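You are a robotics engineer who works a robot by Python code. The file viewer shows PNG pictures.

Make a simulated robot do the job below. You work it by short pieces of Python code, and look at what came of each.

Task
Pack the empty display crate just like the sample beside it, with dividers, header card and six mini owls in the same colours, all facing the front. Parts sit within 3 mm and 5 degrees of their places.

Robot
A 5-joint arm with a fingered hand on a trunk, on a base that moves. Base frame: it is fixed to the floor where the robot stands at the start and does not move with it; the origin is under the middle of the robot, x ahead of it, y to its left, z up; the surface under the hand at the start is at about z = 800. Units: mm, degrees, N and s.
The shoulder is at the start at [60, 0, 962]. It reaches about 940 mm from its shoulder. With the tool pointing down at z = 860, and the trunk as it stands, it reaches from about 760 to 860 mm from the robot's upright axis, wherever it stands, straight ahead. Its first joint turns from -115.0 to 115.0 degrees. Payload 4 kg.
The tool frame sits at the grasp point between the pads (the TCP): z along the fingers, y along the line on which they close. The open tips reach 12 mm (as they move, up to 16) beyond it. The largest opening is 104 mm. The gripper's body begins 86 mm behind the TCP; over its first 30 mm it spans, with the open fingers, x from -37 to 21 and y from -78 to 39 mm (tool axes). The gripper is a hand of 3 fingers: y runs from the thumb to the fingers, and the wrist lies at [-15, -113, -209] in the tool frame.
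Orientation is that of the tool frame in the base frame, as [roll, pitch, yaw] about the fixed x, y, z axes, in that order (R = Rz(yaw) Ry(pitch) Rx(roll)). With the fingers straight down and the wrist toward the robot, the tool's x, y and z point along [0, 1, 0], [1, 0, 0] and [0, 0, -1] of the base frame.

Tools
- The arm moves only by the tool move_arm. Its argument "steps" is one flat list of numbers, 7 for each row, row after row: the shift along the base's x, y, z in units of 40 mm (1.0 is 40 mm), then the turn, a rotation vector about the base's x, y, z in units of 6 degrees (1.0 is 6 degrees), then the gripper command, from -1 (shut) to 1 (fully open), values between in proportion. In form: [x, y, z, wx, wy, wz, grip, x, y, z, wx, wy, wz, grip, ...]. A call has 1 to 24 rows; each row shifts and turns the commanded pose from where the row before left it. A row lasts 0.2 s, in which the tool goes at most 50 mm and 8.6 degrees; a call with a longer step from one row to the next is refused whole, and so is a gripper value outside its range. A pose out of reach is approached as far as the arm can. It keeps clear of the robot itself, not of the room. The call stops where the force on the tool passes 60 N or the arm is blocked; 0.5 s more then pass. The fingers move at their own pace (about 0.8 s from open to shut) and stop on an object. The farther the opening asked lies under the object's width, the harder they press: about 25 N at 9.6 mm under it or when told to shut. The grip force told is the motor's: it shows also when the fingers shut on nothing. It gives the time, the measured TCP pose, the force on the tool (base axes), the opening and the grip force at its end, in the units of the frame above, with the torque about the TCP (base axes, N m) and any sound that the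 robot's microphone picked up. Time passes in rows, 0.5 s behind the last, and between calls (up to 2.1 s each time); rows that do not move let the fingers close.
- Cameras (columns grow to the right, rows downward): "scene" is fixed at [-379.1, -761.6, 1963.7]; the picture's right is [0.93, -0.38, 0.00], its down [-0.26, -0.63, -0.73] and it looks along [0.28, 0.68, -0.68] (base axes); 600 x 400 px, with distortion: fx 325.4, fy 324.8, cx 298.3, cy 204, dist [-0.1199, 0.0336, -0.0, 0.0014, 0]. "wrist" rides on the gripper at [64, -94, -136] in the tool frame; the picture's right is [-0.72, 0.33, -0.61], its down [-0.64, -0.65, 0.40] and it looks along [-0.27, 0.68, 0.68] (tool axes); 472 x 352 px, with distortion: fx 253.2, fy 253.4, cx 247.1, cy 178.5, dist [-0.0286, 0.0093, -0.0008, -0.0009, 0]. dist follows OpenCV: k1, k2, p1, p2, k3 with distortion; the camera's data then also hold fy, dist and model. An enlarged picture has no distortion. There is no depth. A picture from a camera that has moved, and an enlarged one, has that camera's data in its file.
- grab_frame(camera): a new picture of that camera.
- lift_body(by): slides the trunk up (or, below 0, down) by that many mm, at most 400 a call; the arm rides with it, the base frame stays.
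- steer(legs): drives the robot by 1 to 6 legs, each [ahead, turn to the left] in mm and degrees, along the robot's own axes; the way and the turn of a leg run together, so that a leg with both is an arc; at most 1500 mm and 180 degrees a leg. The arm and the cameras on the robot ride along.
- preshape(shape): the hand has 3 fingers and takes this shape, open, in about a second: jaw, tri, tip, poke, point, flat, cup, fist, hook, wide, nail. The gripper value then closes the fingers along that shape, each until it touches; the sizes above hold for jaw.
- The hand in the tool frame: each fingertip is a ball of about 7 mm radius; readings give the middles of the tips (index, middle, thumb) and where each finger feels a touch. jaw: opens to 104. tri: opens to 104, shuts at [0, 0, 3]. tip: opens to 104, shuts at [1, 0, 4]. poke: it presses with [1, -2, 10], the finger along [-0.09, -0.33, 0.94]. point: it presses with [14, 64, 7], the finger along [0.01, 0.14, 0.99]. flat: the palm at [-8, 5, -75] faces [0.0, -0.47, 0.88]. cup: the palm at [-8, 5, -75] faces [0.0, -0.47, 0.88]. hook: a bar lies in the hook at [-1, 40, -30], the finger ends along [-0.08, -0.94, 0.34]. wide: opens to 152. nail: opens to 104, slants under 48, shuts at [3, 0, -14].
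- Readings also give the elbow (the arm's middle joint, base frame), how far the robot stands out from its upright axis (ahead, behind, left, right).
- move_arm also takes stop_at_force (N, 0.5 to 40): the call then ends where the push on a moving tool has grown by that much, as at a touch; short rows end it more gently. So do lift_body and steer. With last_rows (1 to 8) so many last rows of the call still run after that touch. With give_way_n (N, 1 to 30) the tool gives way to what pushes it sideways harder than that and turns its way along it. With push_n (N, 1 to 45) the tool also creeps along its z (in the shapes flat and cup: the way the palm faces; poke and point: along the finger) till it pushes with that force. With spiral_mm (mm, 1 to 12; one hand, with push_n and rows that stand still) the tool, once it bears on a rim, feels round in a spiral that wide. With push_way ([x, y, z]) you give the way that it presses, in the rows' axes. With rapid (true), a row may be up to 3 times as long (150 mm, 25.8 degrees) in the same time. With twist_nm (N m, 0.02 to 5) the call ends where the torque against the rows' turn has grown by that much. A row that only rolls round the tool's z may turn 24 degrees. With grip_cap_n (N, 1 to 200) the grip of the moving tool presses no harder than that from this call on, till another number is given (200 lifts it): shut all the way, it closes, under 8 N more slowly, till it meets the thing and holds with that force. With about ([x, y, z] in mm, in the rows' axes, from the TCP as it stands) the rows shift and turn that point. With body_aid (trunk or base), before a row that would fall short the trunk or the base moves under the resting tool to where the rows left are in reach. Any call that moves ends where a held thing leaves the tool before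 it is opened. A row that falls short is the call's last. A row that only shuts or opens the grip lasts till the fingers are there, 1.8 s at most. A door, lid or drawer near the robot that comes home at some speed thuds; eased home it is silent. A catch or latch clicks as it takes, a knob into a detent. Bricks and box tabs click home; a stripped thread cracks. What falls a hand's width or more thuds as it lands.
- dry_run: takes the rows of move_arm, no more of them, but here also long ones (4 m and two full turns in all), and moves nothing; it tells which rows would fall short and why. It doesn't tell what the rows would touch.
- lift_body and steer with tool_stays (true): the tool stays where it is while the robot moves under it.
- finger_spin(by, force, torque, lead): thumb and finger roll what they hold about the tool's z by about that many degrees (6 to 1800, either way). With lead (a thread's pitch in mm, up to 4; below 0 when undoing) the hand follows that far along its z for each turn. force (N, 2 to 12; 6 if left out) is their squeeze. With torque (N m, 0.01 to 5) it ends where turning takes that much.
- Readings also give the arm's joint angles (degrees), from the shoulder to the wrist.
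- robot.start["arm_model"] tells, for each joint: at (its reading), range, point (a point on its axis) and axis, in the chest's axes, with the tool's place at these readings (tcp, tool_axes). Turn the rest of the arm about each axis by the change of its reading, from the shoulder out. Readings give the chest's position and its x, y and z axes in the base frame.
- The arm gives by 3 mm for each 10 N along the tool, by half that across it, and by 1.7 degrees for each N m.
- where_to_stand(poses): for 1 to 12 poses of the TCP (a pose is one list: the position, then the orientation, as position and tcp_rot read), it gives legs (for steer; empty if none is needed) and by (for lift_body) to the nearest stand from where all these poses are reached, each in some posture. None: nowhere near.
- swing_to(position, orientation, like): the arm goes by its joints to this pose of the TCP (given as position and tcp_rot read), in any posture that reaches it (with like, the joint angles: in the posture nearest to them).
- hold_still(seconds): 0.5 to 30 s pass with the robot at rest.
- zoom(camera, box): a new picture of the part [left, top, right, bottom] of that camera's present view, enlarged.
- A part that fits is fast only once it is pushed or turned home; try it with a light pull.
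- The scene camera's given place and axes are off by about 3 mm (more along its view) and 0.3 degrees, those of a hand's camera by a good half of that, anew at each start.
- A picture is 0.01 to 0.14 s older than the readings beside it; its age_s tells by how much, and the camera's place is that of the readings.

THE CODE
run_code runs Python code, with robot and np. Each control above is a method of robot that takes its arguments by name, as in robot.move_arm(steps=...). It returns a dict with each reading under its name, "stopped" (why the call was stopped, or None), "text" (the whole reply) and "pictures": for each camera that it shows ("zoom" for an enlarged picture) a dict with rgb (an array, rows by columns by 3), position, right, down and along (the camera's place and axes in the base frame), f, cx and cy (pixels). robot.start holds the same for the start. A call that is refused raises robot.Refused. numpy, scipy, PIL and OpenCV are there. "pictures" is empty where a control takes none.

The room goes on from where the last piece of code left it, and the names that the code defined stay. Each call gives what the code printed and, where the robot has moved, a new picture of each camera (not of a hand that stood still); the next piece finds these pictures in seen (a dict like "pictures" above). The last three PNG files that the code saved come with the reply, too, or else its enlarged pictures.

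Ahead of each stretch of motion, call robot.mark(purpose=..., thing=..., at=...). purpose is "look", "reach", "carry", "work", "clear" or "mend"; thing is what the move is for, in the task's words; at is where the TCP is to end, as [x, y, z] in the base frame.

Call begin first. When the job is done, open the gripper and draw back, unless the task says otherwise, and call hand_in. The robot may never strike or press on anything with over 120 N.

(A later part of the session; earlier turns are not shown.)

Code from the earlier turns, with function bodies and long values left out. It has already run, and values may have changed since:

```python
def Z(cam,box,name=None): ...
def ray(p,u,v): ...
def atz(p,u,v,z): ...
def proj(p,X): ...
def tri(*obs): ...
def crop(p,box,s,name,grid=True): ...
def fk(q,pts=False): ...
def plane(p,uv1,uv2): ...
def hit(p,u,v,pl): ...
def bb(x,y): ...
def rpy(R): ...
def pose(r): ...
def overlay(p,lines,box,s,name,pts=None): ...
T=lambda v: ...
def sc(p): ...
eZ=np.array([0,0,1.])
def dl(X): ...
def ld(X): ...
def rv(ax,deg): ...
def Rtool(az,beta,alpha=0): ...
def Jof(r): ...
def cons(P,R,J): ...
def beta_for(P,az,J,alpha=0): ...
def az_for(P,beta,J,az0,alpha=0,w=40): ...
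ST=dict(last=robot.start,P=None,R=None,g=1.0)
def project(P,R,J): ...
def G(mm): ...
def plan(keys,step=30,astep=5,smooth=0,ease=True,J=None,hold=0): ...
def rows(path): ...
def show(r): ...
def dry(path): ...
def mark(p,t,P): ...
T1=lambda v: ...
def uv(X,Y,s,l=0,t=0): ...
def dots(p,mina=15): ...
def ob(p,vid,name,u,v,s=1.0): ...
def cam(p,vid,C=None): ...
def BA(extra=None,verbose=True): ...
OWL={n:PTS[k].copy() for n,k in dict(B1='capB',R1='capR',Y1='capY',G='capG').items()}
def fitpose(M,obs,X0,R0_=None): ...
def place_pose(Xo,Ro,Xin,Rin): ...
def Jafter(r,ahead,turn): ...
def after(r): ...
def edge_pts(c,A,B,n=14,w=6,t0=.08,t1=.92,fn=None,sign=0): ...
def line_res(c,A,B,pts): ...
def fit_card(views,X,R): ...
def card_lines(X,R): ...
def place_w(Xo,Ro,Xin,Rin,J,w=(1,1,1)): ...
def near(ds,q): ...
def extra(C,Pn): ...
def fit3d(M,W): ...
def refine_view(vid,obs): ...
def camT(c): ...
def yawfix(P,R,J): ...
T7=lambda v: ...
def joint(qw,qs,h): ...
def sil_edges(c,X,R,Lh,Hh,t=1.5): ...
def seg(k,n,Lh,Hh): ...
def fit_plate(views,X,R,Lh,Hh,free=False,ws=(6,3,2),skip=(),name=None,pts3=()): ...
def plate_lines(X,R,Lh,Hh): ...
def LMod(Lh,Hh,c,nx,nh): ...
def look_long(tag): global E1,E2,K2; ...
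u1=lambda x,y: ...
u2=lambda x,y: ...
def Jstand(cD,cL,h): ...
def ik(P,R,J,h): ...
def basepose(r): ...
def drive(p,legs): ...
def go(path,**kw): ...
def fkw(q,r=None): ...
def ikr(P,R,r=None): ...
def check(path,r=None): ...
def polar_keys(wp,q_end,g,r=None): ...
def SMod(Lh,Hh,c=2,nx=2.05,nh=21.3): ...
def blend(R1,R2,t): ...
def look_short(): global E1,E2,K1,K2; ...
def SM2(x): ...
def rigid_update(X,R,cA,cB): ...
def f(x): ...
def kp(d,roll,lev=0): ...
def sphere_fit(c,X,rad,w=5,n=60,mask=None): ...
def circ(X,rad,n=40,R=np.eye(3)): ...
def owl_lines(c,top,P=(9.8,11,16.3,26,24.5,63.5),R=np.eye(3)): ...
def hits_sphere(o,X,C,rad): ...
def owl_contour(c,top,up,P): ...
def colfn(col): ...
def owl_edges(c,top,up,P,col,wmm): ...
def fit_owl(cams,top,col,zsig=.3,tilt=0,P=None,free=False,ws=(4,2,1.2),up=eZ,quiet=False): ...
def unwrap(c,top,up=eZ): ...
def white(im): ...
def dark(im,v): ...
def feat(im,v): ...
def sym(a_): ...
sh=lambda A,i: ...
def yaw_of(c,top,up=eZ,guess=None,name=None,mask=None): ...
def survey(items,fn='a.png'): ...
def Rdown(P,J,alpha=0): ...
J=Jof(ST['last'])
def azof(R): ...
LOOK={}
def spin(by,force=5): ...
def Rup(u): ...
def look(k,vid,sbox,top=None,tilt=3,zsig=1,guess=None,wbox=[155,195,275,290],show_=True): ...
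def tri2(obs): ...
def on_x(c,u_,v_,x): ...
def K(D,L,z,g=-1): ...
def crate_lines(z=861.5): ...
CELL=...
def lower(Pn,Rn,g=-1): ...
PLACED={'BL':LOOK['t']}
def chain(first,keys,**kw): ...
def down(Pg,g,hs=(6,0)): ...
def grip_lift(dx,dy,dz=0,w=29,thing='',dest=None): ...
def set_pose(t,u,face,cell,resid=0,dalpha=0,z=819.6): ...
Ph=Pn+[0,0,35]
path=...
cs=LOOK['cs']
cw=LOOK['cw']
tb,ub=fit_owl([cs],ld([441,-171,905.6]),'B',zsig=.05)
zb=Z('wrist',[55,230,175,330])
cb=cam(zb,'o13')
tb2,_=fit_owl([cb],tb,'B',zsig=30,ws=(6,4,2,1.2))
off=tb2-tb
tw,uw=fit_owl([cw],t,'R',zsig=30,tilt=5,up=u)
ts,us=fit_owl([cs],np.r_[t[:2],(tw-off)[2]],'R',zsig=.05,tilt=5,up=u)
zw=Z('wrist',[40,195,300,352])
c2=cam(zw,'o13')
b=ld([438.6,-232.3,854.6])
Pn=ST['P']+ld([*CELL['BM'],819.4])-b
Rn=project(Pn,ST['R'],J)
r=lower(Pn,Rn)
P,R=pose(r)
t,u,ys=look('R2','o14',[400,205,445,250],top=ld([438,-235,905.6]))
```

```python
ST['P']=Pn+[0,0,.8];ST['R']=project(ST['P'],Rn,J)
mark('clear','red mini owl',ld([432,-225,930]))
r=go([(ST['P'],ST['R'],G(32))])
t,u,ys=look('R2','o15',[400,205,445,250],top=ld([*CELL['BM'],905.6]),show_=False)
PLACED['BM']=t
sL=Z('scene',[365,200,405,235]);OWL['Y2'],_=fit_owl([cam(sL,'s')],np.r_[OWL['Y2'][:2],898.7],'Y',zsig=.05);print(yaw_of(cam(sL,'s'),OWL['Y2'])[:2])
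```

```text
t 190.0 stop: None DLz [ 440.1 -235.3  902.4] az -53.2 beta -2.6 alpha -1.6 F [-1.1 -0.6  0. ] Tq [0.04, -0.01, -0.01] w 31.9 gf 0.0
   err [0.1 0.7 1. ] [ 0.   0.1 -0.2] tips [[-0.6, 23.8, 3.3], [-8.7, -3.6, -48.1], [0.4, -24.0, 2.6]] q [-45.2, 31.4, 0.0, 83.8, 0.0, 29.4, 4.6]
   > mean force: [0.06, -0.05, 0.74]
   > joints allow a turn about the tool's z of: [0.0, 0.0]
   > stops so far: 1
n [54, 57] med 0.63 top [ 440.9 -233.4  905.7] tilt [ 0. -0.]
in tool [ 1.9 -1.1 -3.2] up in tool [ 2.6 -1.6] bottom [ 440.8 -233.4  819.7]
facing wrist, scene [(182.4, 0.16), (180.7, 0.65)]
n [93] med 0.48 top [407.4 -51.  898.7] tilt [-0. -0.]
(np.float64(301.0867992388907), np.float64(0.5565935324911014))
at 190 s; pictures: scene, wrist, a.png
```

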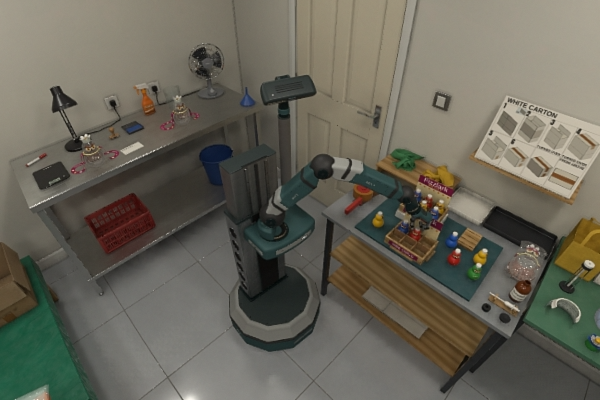

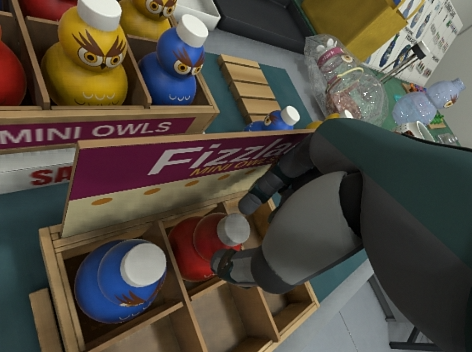

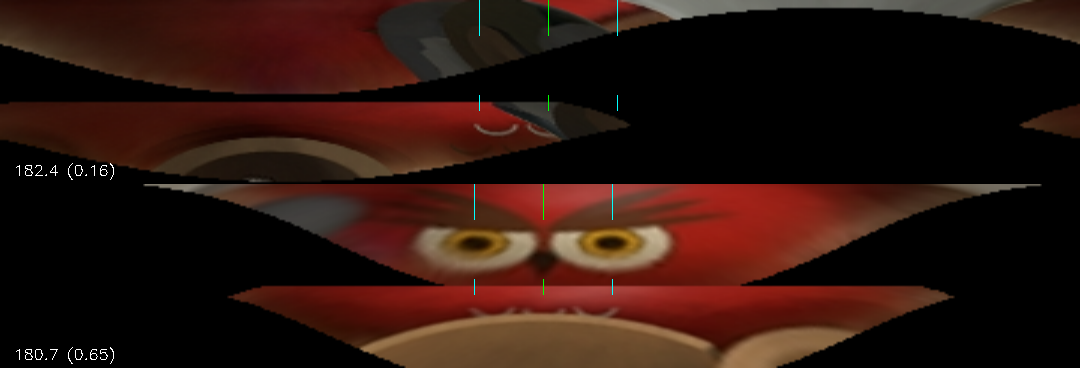

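```python
def rise(g,d=(-1,.5)):
    P0,R0=ST['P'].copy(),ST['R'].copy()
    A=P0+ld([d[0]*.3,d[1]*.3,6]);B=P0+ld([d[0],d[1],20])
    return [(A,project(A,R0,J),g),(B,project(B,R0,J),g)]
Pg=np.r_[OWL['Y2'][:2],896.3];D_,L_=dl(Pg)[:2]
path=chain(rise(G(32),(-.3,0)),[K(431,-210,938,G(32)),K(418,-130,942,G(35)),K(D_+1,L_-8,930,G(38)),K(D_,L_,912,G(38))],step=32,smooth=.6,ease=False)+down(Pg,G(38))
for P,R,g in path: print(dl(P).round(1),round(azof(R),1))
mark('reach','yellow mini owl',Pg)
r=go(path)
t,u,ys=look('Y2','o16',[360,200,405,235],tilt=.1)
print('az',azof(ST['R']),azof(Rdown(ld([*CELL['BR'],901]),J)))
```

```text
[ 439.9 -236.   907.4] -53.0
[ 439.7 -236.   921.4] -53.0
[ 432.8 -214.   933.9] -49.1
[ 427.3 -187.   939.2] -46.9
[ 422.4 -157.4  940.6] -45.3
[ 417.8 -127.8  940.7] -43.6
[413.7 -98.4 936.7] -41.6
[409.9 -70.  930.5] -39.5
[407.4 -51.  912. ] -38.1
[407.4 -51.  902.3] -38.1
[407.4 -51.  896.3] -38.1
t 192.7 stop: None DLz [406.2 -51.  899.1] az -38.0 beta 0.1 alpha 0.3 F [0.4 0.  0.6] Tq [0.0, 0.01, -0.04] w 35.2 gf 0.1
   err [-1.2  0.   2.8] [-0.3 -0.2  0. ] tips [[-0.5, 24.7, 4.1], [-9.6, -4.0, -46.9], [-0.6, -27.0, 3.0]] q [-56.3, 8.3, 0.0, 118.9, 0.0, 15.5, -0.1]
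   > joints allow a turn about the tool's z of: [0.0, 0.0]
   > stops so far: 1
n [78, 90] med 0.86 top [405.7 -51.6 900.1] tilt [-0.   0.1]
in tool [-0.8 -0.  -1. ] up in tool [-0.   0.2] bottom [405.7 -51.8 814.1]
facing wrist, scene [(193.9, 0.25), (301.0, 0.58)]
az -38.089936353360415 -52.24986752078761
at 193 s; pictures: scene, wrist, a.png, b.png, c.png
```

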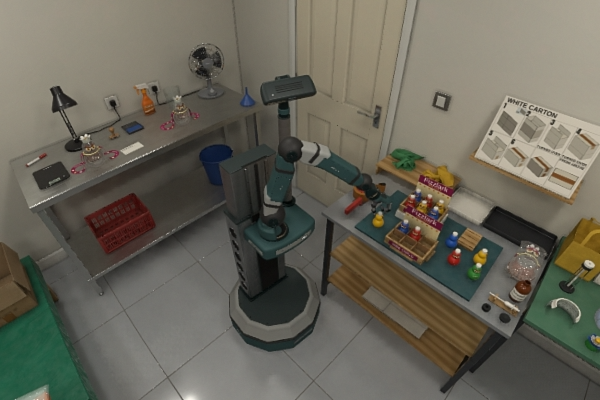

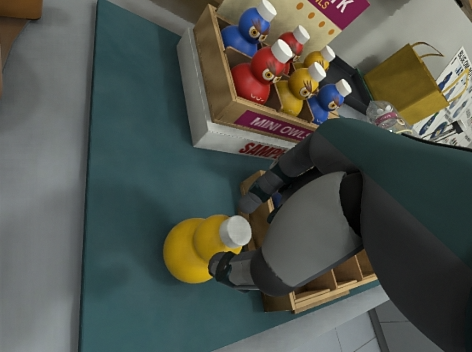

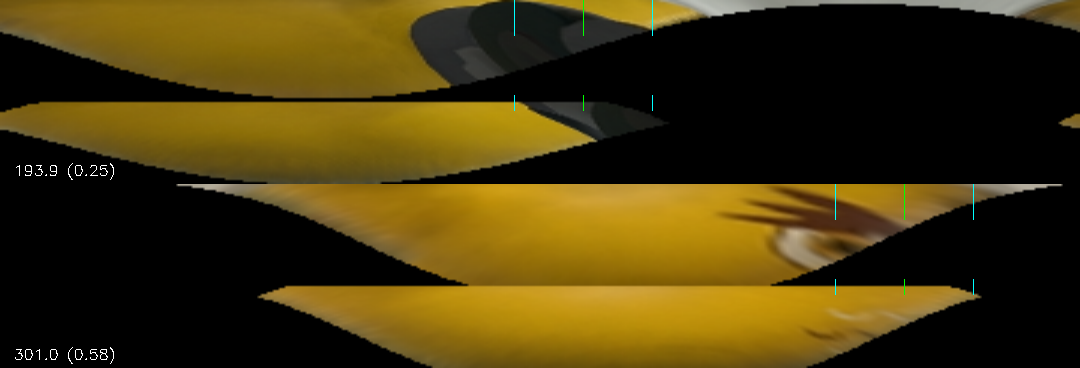

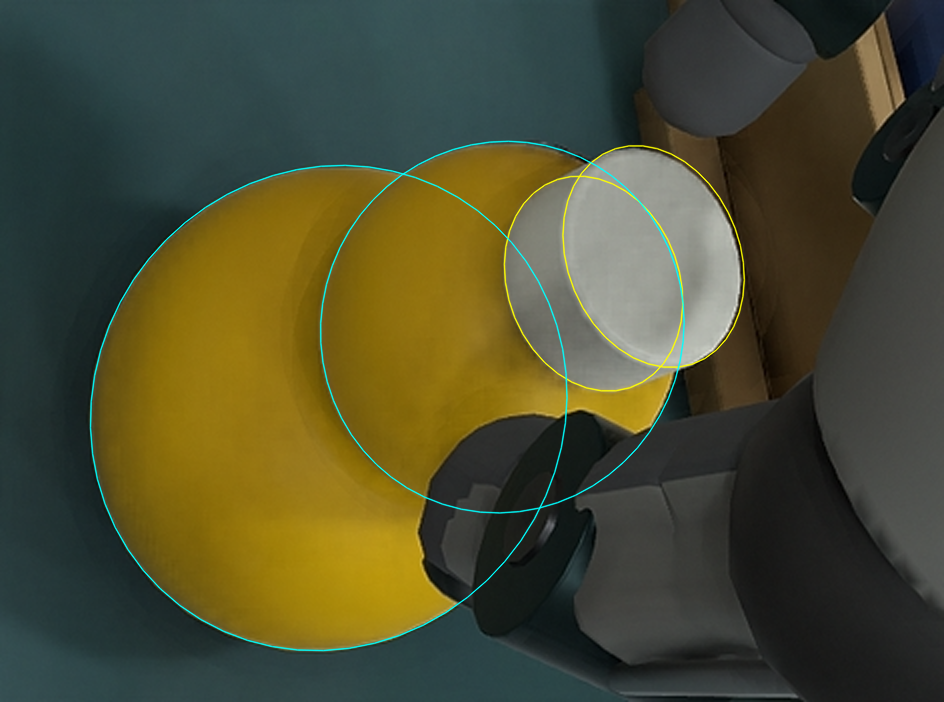

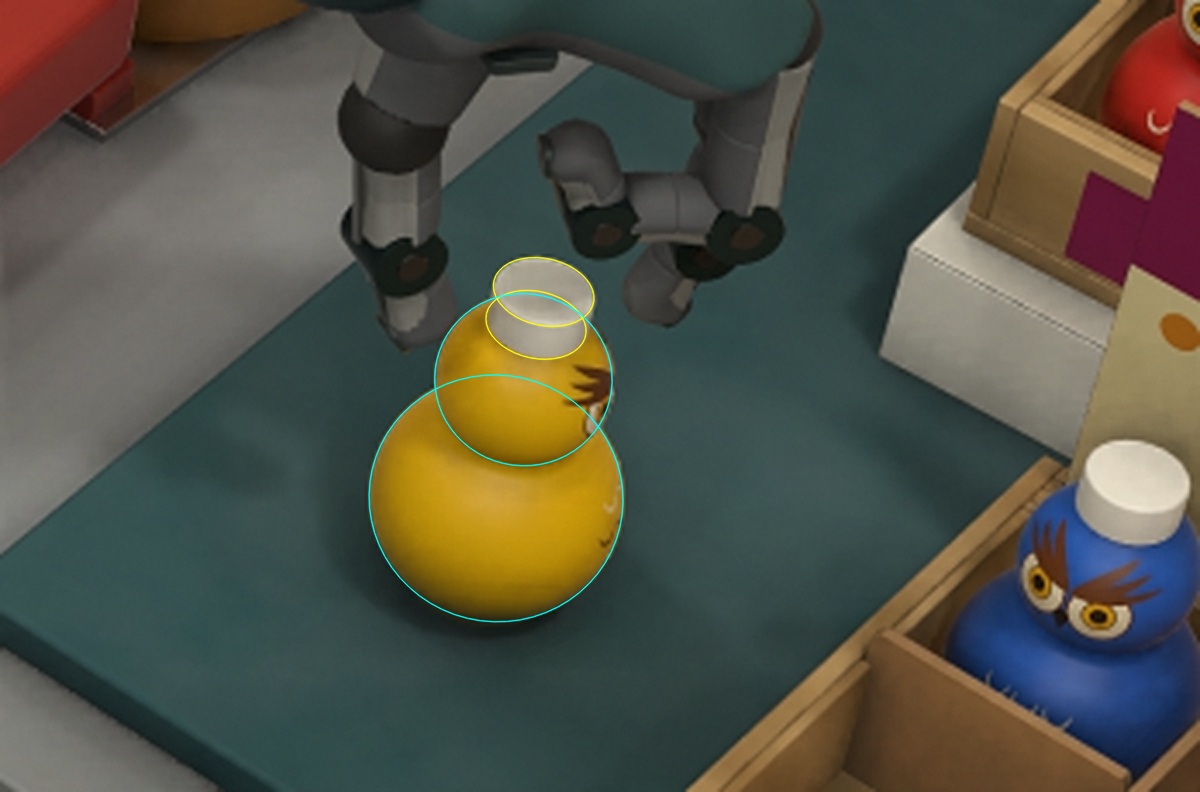

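```python
OWL['Y2']=t
mark('work','yellow mini owl',Pg)
r=spin(71)
t,u,ys=look('Y2','o17',[360,200,405,235],tilt=1)
```

```text
spin 71 rolled 73.0 strokes 3 stopped None tips [[8.0, 15.4, 4.3], [-8.2, -2.8, -49.1], [-8.2, -18.3, 4.0]] w 18.6 t 202.2
n [72, 82] med 0.55 top [405.4 -48.4 900.5] tilt [ 0.6 -0.2]
in tool [ 1.3 -2.4 -1.8] up in tool [0.2 0.8] bottom [404.4 -48.1 814.5]
facing wrist, scene [(192.2, 0.22), (191.6, 0.6)]
at 202 s; pictures: scene, wrist, a.png, b.png, c.png
```

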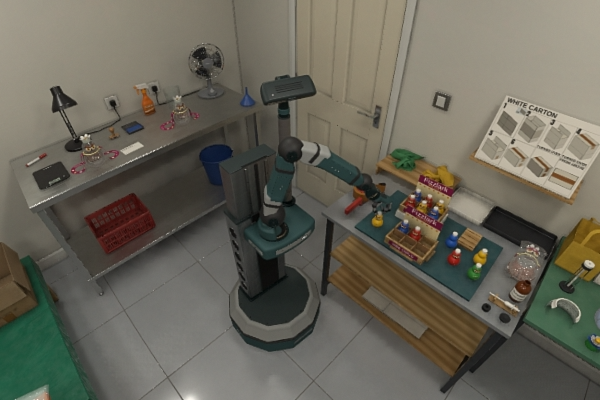

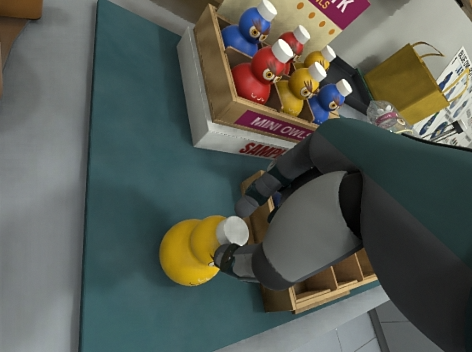

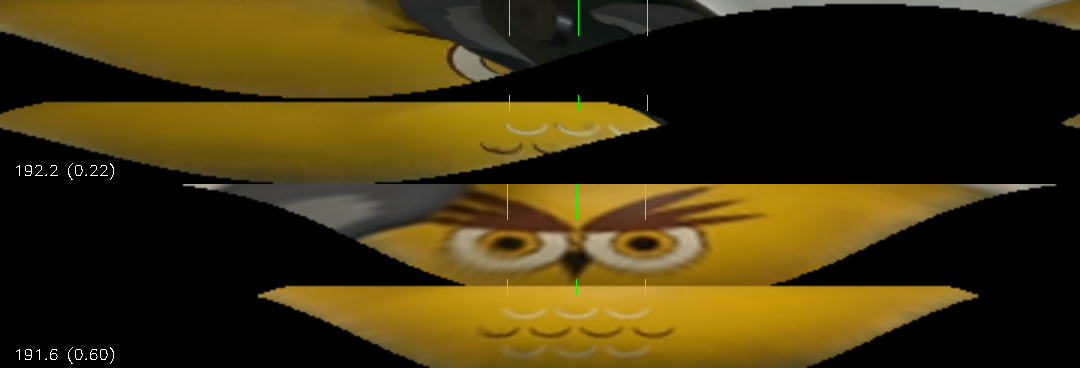

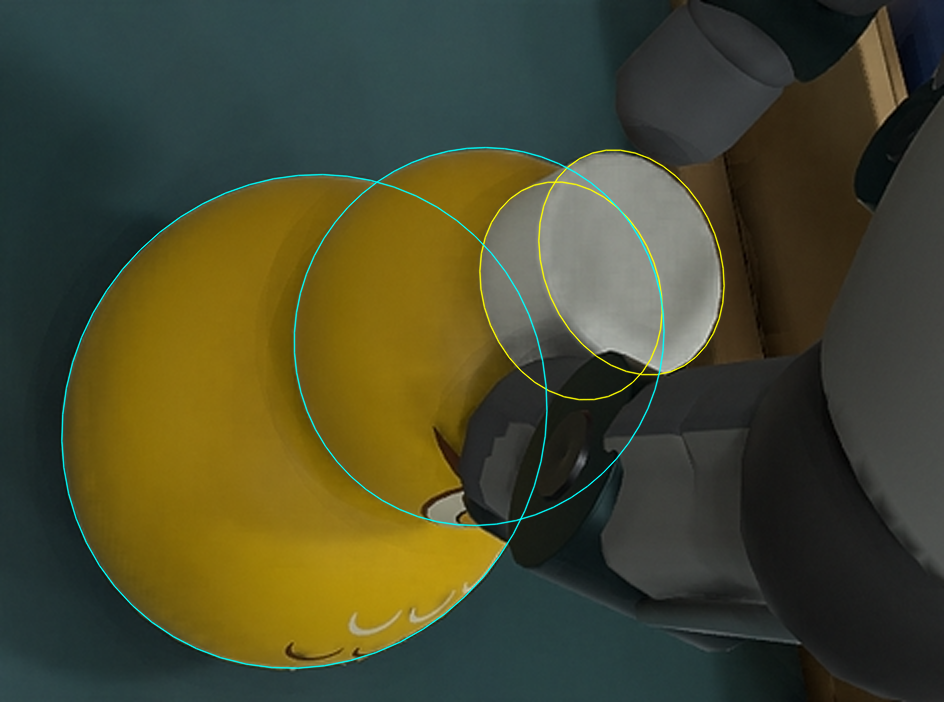

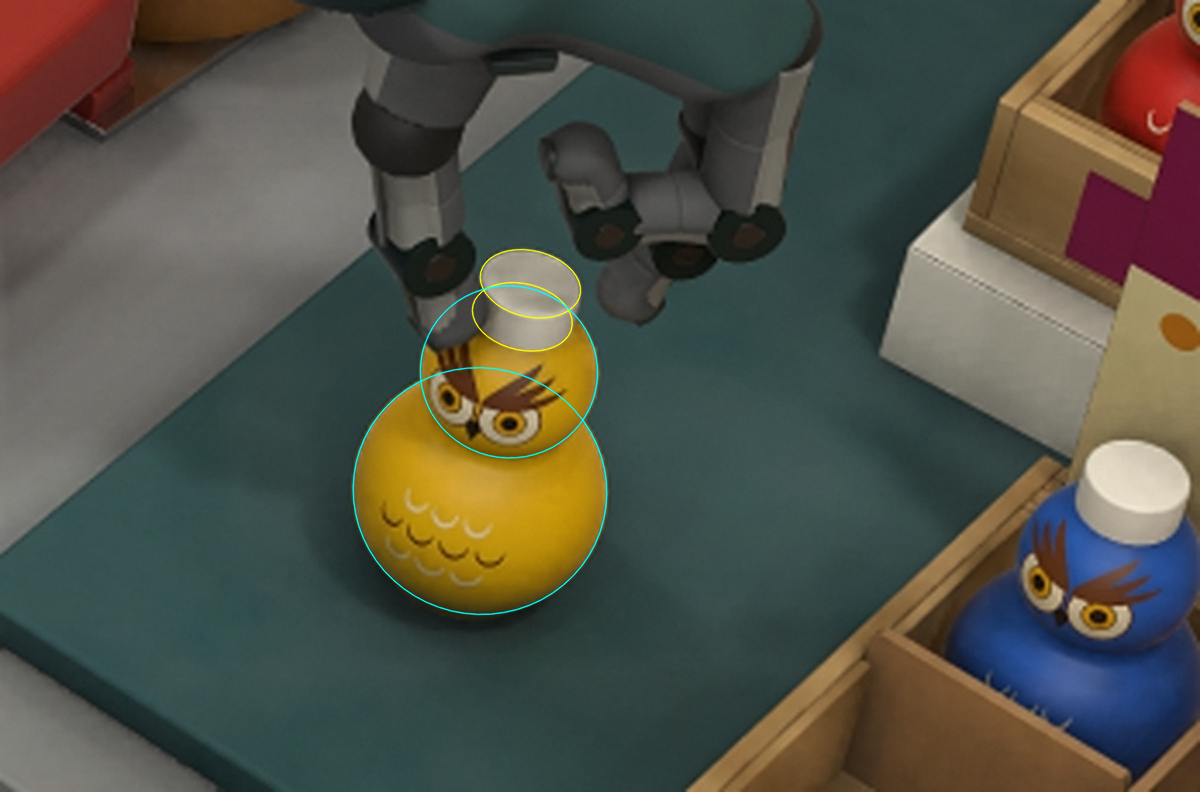

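```python
OWL['Y2']=t
r=grip_lift(1.6,-1.8,0.3,33,'yellow mini owl',ld([*CELL['BR'],902]))
P,R=pose(r)
t,u,ys=look('Y2','o18',[360,197,405,232],top=P+R@np.array([0,0,-2.3]))
```

```text
t 204.4 stop: None DLz [406.  -48.9 898.3] az -38.0 beta -0.0 alpha 0.2 F [ 0.2  0.  -0.7] Tq [-0.02, 0.0, 0.01] w 13.5 gf 6.4
   err [-1.  -0.2  2.3] [-0.1 -0.2 -0.1] tips [[0.8, 13.7, 3.9], [-8.5, -3.2, -52.4], [-0.3, -17.3, 2.6]] q [-56.5, 8.2, 0.0, 119.2, 0.0, 15.4, 0.0]
   > mean force: [0.09, 0.09, 0.16]
   > touch: [[0.0, 8.7, 5.2], -, [-0.1, -10.1, 4.3]]
   > joints allow a turn about the tool's z of: [0.0, 0.0]
   > stops so far: 1
t 205.4 stop: None DLz [406.  -48.1 924.8] az -38.1 beta -0.0 alpha 0.3 F [0.1 0.8 0.2] Tq [0.02, 0.0, -0.02] w 14.2 gf 6.3
   err [-1.   0.5  4.8] [-0.2 -0.2 -0.1] tips [[0.8, 13.7, 3.9], [-8.9, -1.2, -58.6], [-0.3, -17.3, 2.6]] q [-56.5, 6.1, 0.0, 117.1, 0.0, 19.5, 0.0]
   > touch: [[1.2, 8.4, 3.6], -, [0.2, -11.9, 3.1]]
   > joints allow a turn about the tool's z of: [0.0, 0.0]
   > stops so far: 1
n [67, 80] med 0.84 top [406.5 -48.4 925.3] tilt [-0.8 -0. ]
in tool [ 0.   0.6 -0.5] up in tool [-0.5 -0.3] bottom [407.7 -48.4 839.3]
facing wrist, scene [(193.7, 0.28), (192.7, 0.61)]
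at 205 s; pictures: scene, wrist, a.png, b.png, c.png
```

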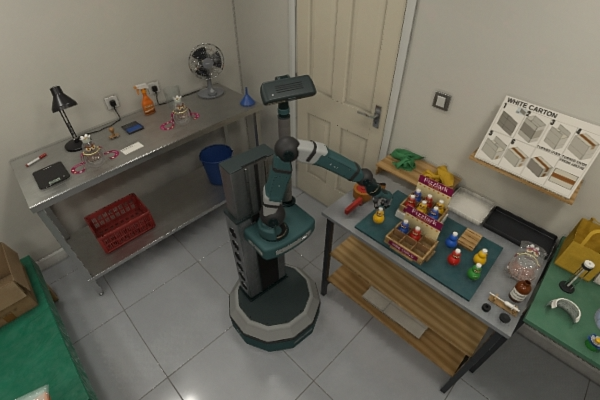

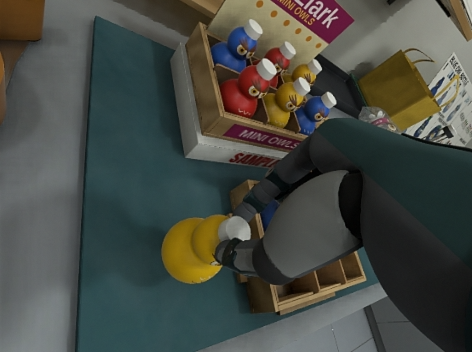

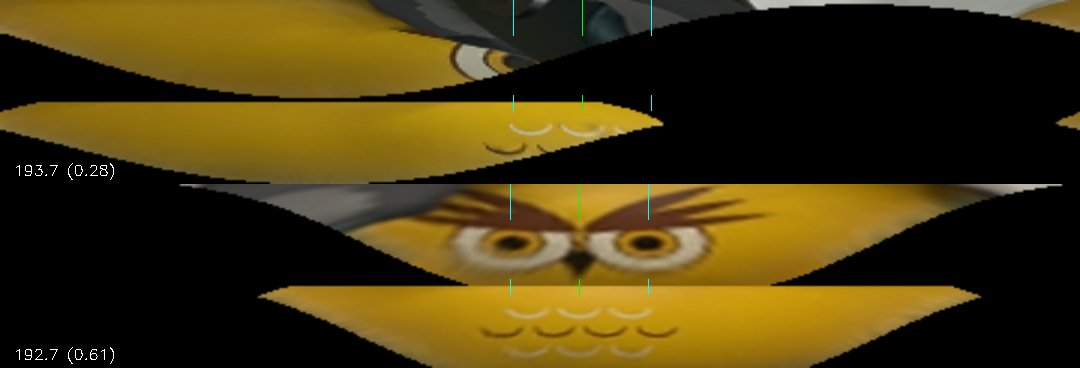

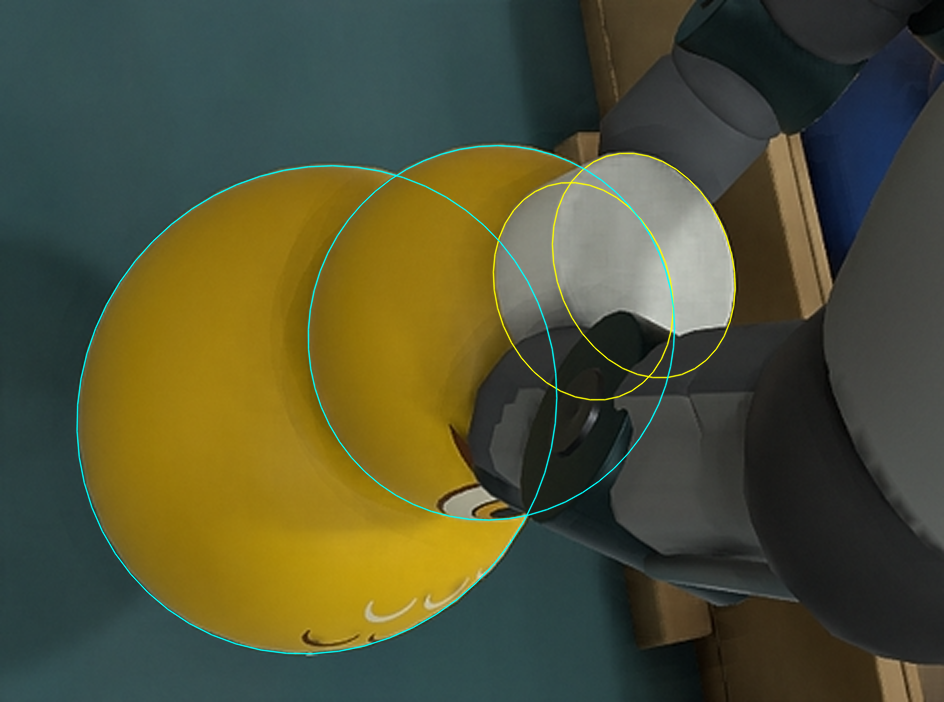

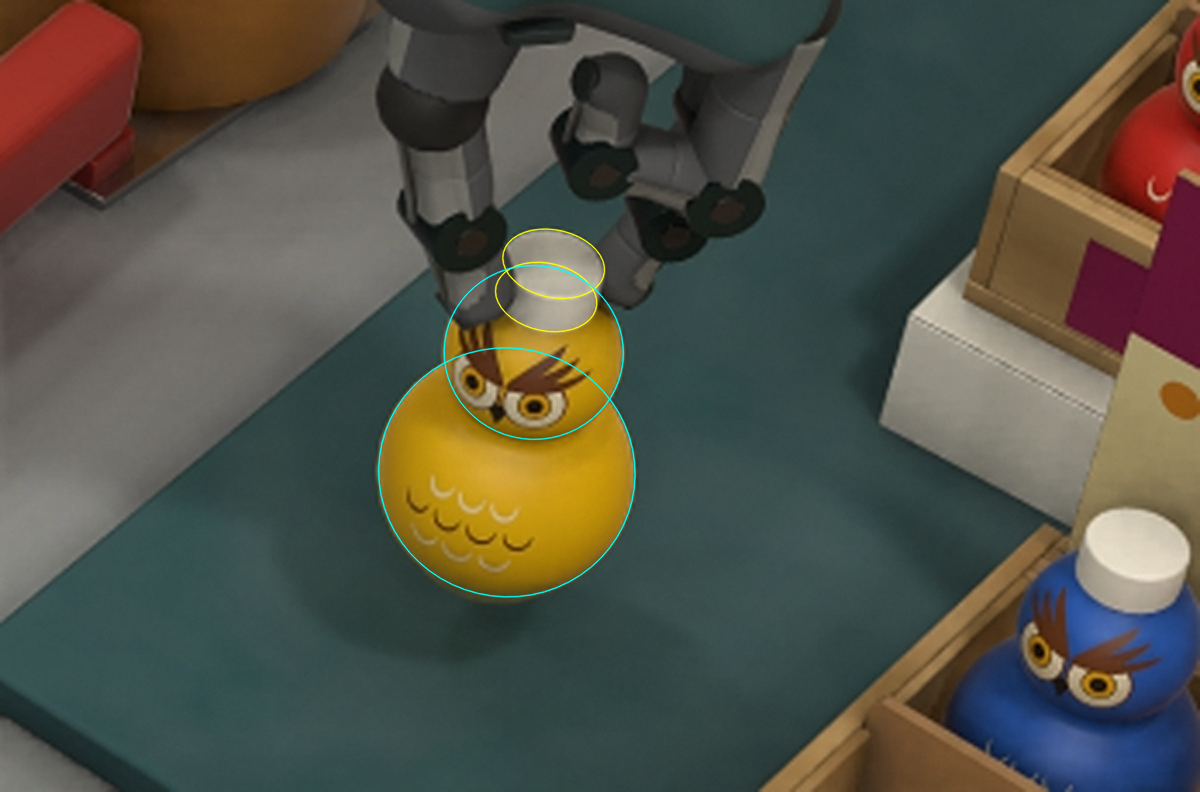

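```python
CELL['BR']=(440.1,-294.6)
Pn,Rn=set_pose(t,u,193.2,CELL['BR'],-0.3,0)
path=plan([K(408,-66,968),K(413,-125,998),K(424,-250,999),(Pn+ld([-3,3,73]),Rn,-1),(Pn+[0,0,35],Rn,-1)],step=34,smooth=.7)
for P,R,g in path: print(dl(P).round(1),round(azof(R),1))
r=go(path)
P,R=pose(r)
t,u,ys=look('Y2','o19',[408,207,453,252],top=P+R@np.array([0.5,-1,-2]))
def relref(vid,refs,col,t,u,box):
    "base of the held owl, with the wrist camera's offset taken from placed owls in the same picture"
    cb=cam(Z('wrist',box),vid);offs=[]
    for k,c_ in refs:
        tb2,_=fit_owl([cb],PLACED[k],c_,zsig=30,ws=(6,4,2,1.2),quiet=True);offs.append(tb2-PLACED[k]);print('offset',k,dl(offs[-1]).round(1))
    off=np.mean(offs,0)
    tw,uw=fit_owl([LOOK['cw']],t,col,zsig=30,tilt=5,up=u,quiet=True);print('wrist only',dl(tw-86*uw).round(1),'corrected',dl(tw-86*uw-off).round(1))
    ts,us=fit_owl([LOOK['cs']],np.r_[t[:2],(tw-off)[2]],col,zsig=.05,tilt=5,up=u,quiet=True);print('scene only',dl(ts-86*us).round(1))
    return (tw-86*uw-off+ts-86*us)/2,off
PLACED['BM'],_=fit_owl([LOOK['cs']],ld([440.6,-233.4,905.6]),'R',zsig=.05)
b,off=relref('o19',[('BM','R')],'Y',t,u,[55,230,175,330])
```

```text
yaw -13.5 lean about y -0.58 owl tilt after [-0.3  0.5] TCP [ 440.  -294.2  900.3] knuckle D 476.1 474.7
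[407.3 -54.3 935.6] -38.4
[408.3 -69.  963.7] -39.4
[410.4 -94.3 982.4] -41.5
[ 413.  -124.4  994.6] -43.7
[ 415.8 -156.6  998.3] -45.6
[ 418.7 -189.6  998.5] -47.6
[ 421.6 -222.6  998.8] -49.5
[ 426.2 -253.8  993.8] -51.0
[ 433.6 -280.   978. ] -51.3
[ 438.7 -292.9  951.8] -51.4
[ 440.  -294.2  935.3] -51.4
t 208.1 stop: None DLz [ 440.4 -294.2  937.8] az -51.4 beta 0.6 alpha -0.1 F [ 0.2  0.7 -0.1] Tq [0.0, 0.02, -0.01] w 13.5 gf 5.8
   err [ 0.4 -0.   2.5] [0.1 0.1 0.1] tips [[1.0, 13.5, 3.4], [-8.9, -1.2, -58.6], [0.7, -15.9, 2.7]] q [-42.2, 37.2, 0.0, 68.8, 0.0, 37.0, -1.0]
   > touch: [[-0.2, 9.0, 4.7], -, [0.1, -11.1, 3.2]]
   > joints allow a turn about the tool's z of: [0.0, 0.0]
   > stops so far: 1
n [68, 66] med 1.34 top [ 439.  -293.   938.5] tilt [ 1.  -0.7]
in tool [-0.4 -1.8 -0.7] up in tool [-0.3  1.1] bottom [ 437.5 -292.   852.5]
facing wrist, scene [(175.6, 0.38), (174.5, 0.61)]
n [63] med 0.5 top [ 441.1 -233.1  905.6] tilt [-0.  0.]
offset BM [-0.3  0.4 -0.8]
wrist only [ 437.5 -292.   851.9] corrected [ 437.8 -292.4  852.7]
scene only [ 438.5 -292.1  852.7]
at 208 s; pictures: scene, wrist, a.png, b.png, c.png
```

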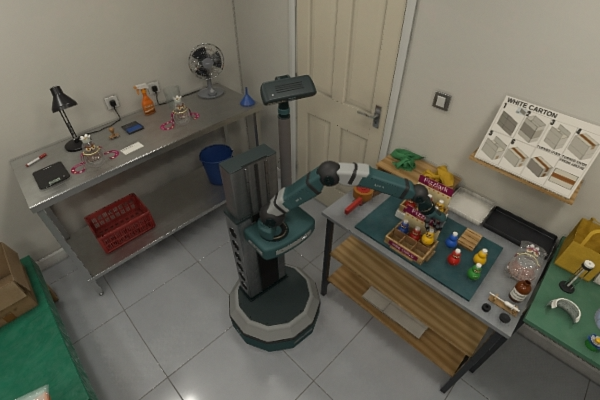

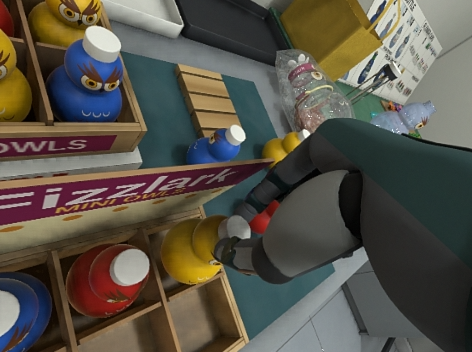

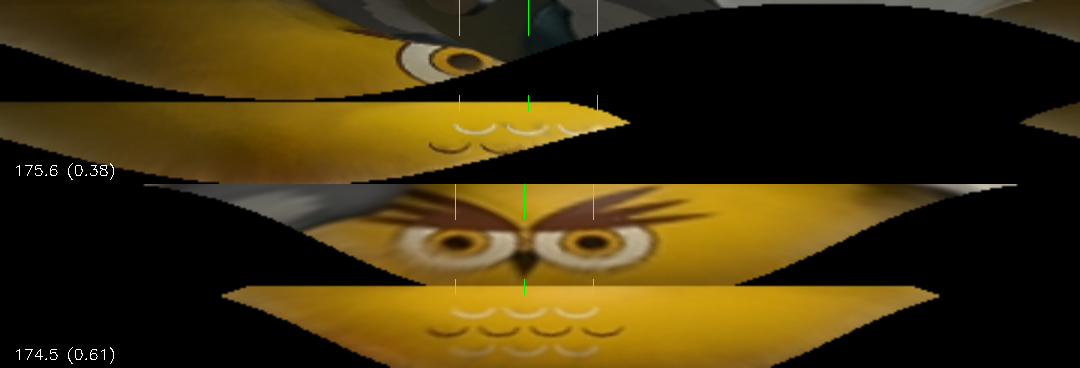

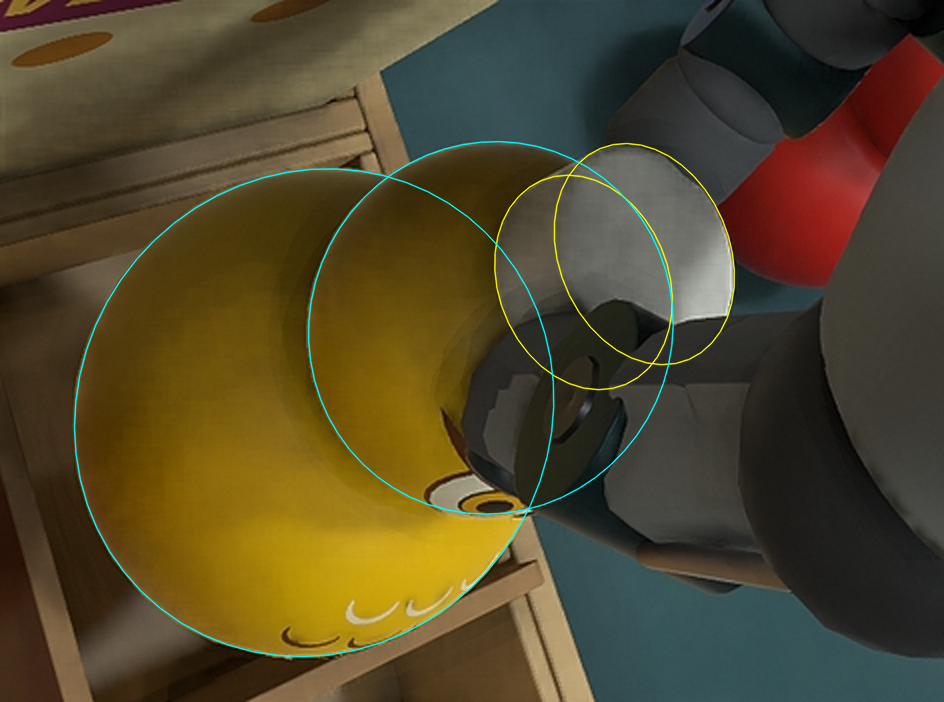

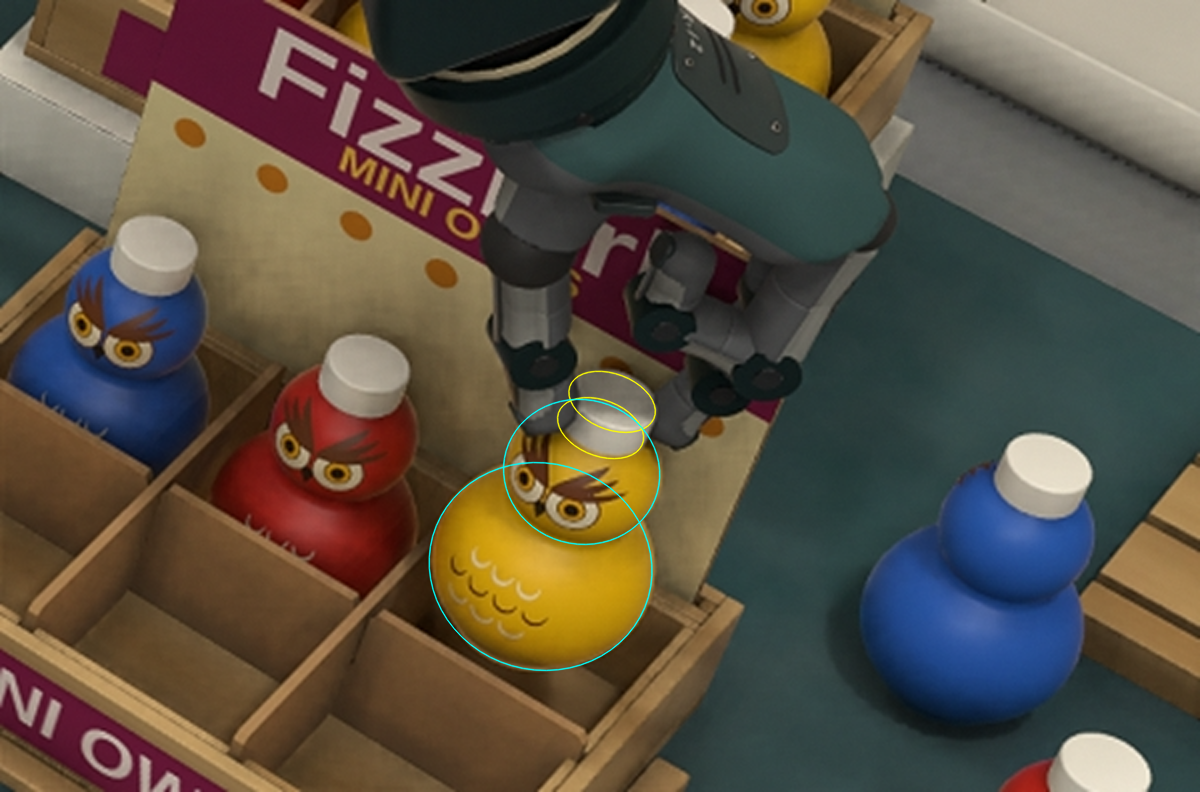

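```python
tt=b+86*u
for res,da in ((-1.5,-1.5),(-1.5,-2.5),(-1.5,-3.5),(-1,-3)): set_pose(tt,u,175.0,CELL['BR'],res,da)
zw=Z('wrist',[40,195,300,352]);c2=cam(zw,'o19');c2['position']=np.array(c2['position'])-off
overlay(c2,crate_lines(),[0,0,472,zw['rgb'].shape[0]],3,'b.png')
```

```text
yaw 3.5 lean about y -2.42 owl tilt after [1.8 2.1] TCP [ 443.2 -292.5  902.2] knuckle D 481.2 479.5
yaw 3.5 lean about y -2.53 owl tilt after [1.2 2.9] TCP [ 442.4 -291.3  902.2] knuckle D 479.6 478.2
yaw 3.5 lean about y -2.63 owl tilt after [0.6 3.7] TCP [ 441.5 -290.2  902.1] knuckle D 478.1 476.9
yaw 4.0 lean about y -2.94 owl tilt after [1.2 3.6] TCP [ 442.3 -290.4  902.1] knuckle D 479.6 478.2
at 208 s; pictures: b.png
```

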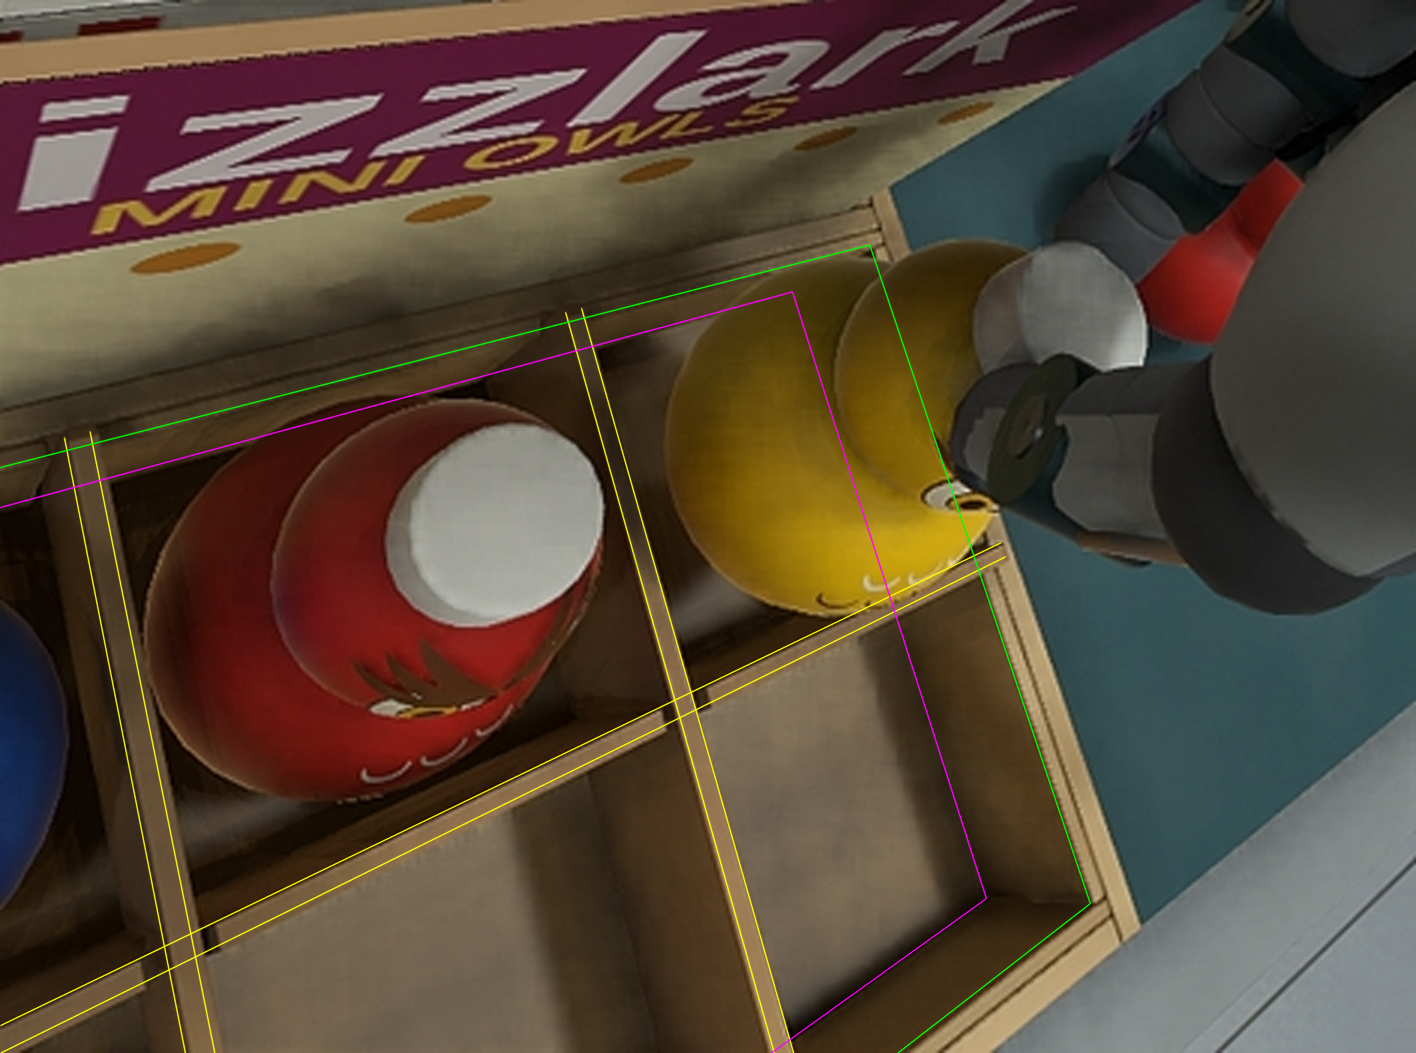

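```python
Pn,Rn=set_pose(tt,u,175.0,(440.0,-294.9),-1.6,-2.7,z=819.4)
def lower(Pn,Rn,g=-1):
    h0=ST['P'][2]-Pn[2]
    hs=[h0-2,h0-7]+[h for h in (h0-13,h0-19,h0-24) if h>7.5]+[6,3,1,0]
    path=[(Pn+[0,0,h],project(Pn+[0,0,h],Rn,J),g) for h in hs]
    return go(path,stop_at_force=3)
r=lower(Pn,Rn)
t,u,ys=look('Y2','o20',[408,210,453,255],top=ld([441,-291,905.6]))
```

```text
yaw 3.4 lean about y -2.49 owl tilt after [1.1 3. ] TCP [ 442.  -291.5  902. ] knuckle D 479.1 477.7
t 210.1 stop: None DLz [ 441.3 -291.   904.8] az -47.7 beta 3.2 alpha 2.7 F [-0.3  0.   0.1] Tq [-0.02, 0.01, 0.0] w 15.3 gf 6.9
   err [-0.7  0.5  2.8] [-0.1  0.1  0.2] tips [[1.0, 13.5, 3.4], [-8.9, -1.2, -58.6], [0.0, -16.8, 3.0]] q [-42.8, 36.9, 0.0, 75.6, 0.0, 27.7, -4.9]
   > touch: [[0.6, 8.6, 4.0], -, [1.4, -10.4, 2.9]]
   > joints allow a turn about the tool's z of: [0.0, 0.0]
   > stops so far: 1
n [49, 57] med 0.62 top [ 442.3 -289.6  906.1] tilt [1.1 2.2]
in tool [ 1.6 -0.3 -1.4] up in tool [-0.9  1.8] bottom [ 440.7 -292.9  820.2]
facing wrist, scene [(181.6, 0.24), (180.2, 0.55)]
at 211 s; pictures: scene, wrist, a.png, b.png, c.png
```

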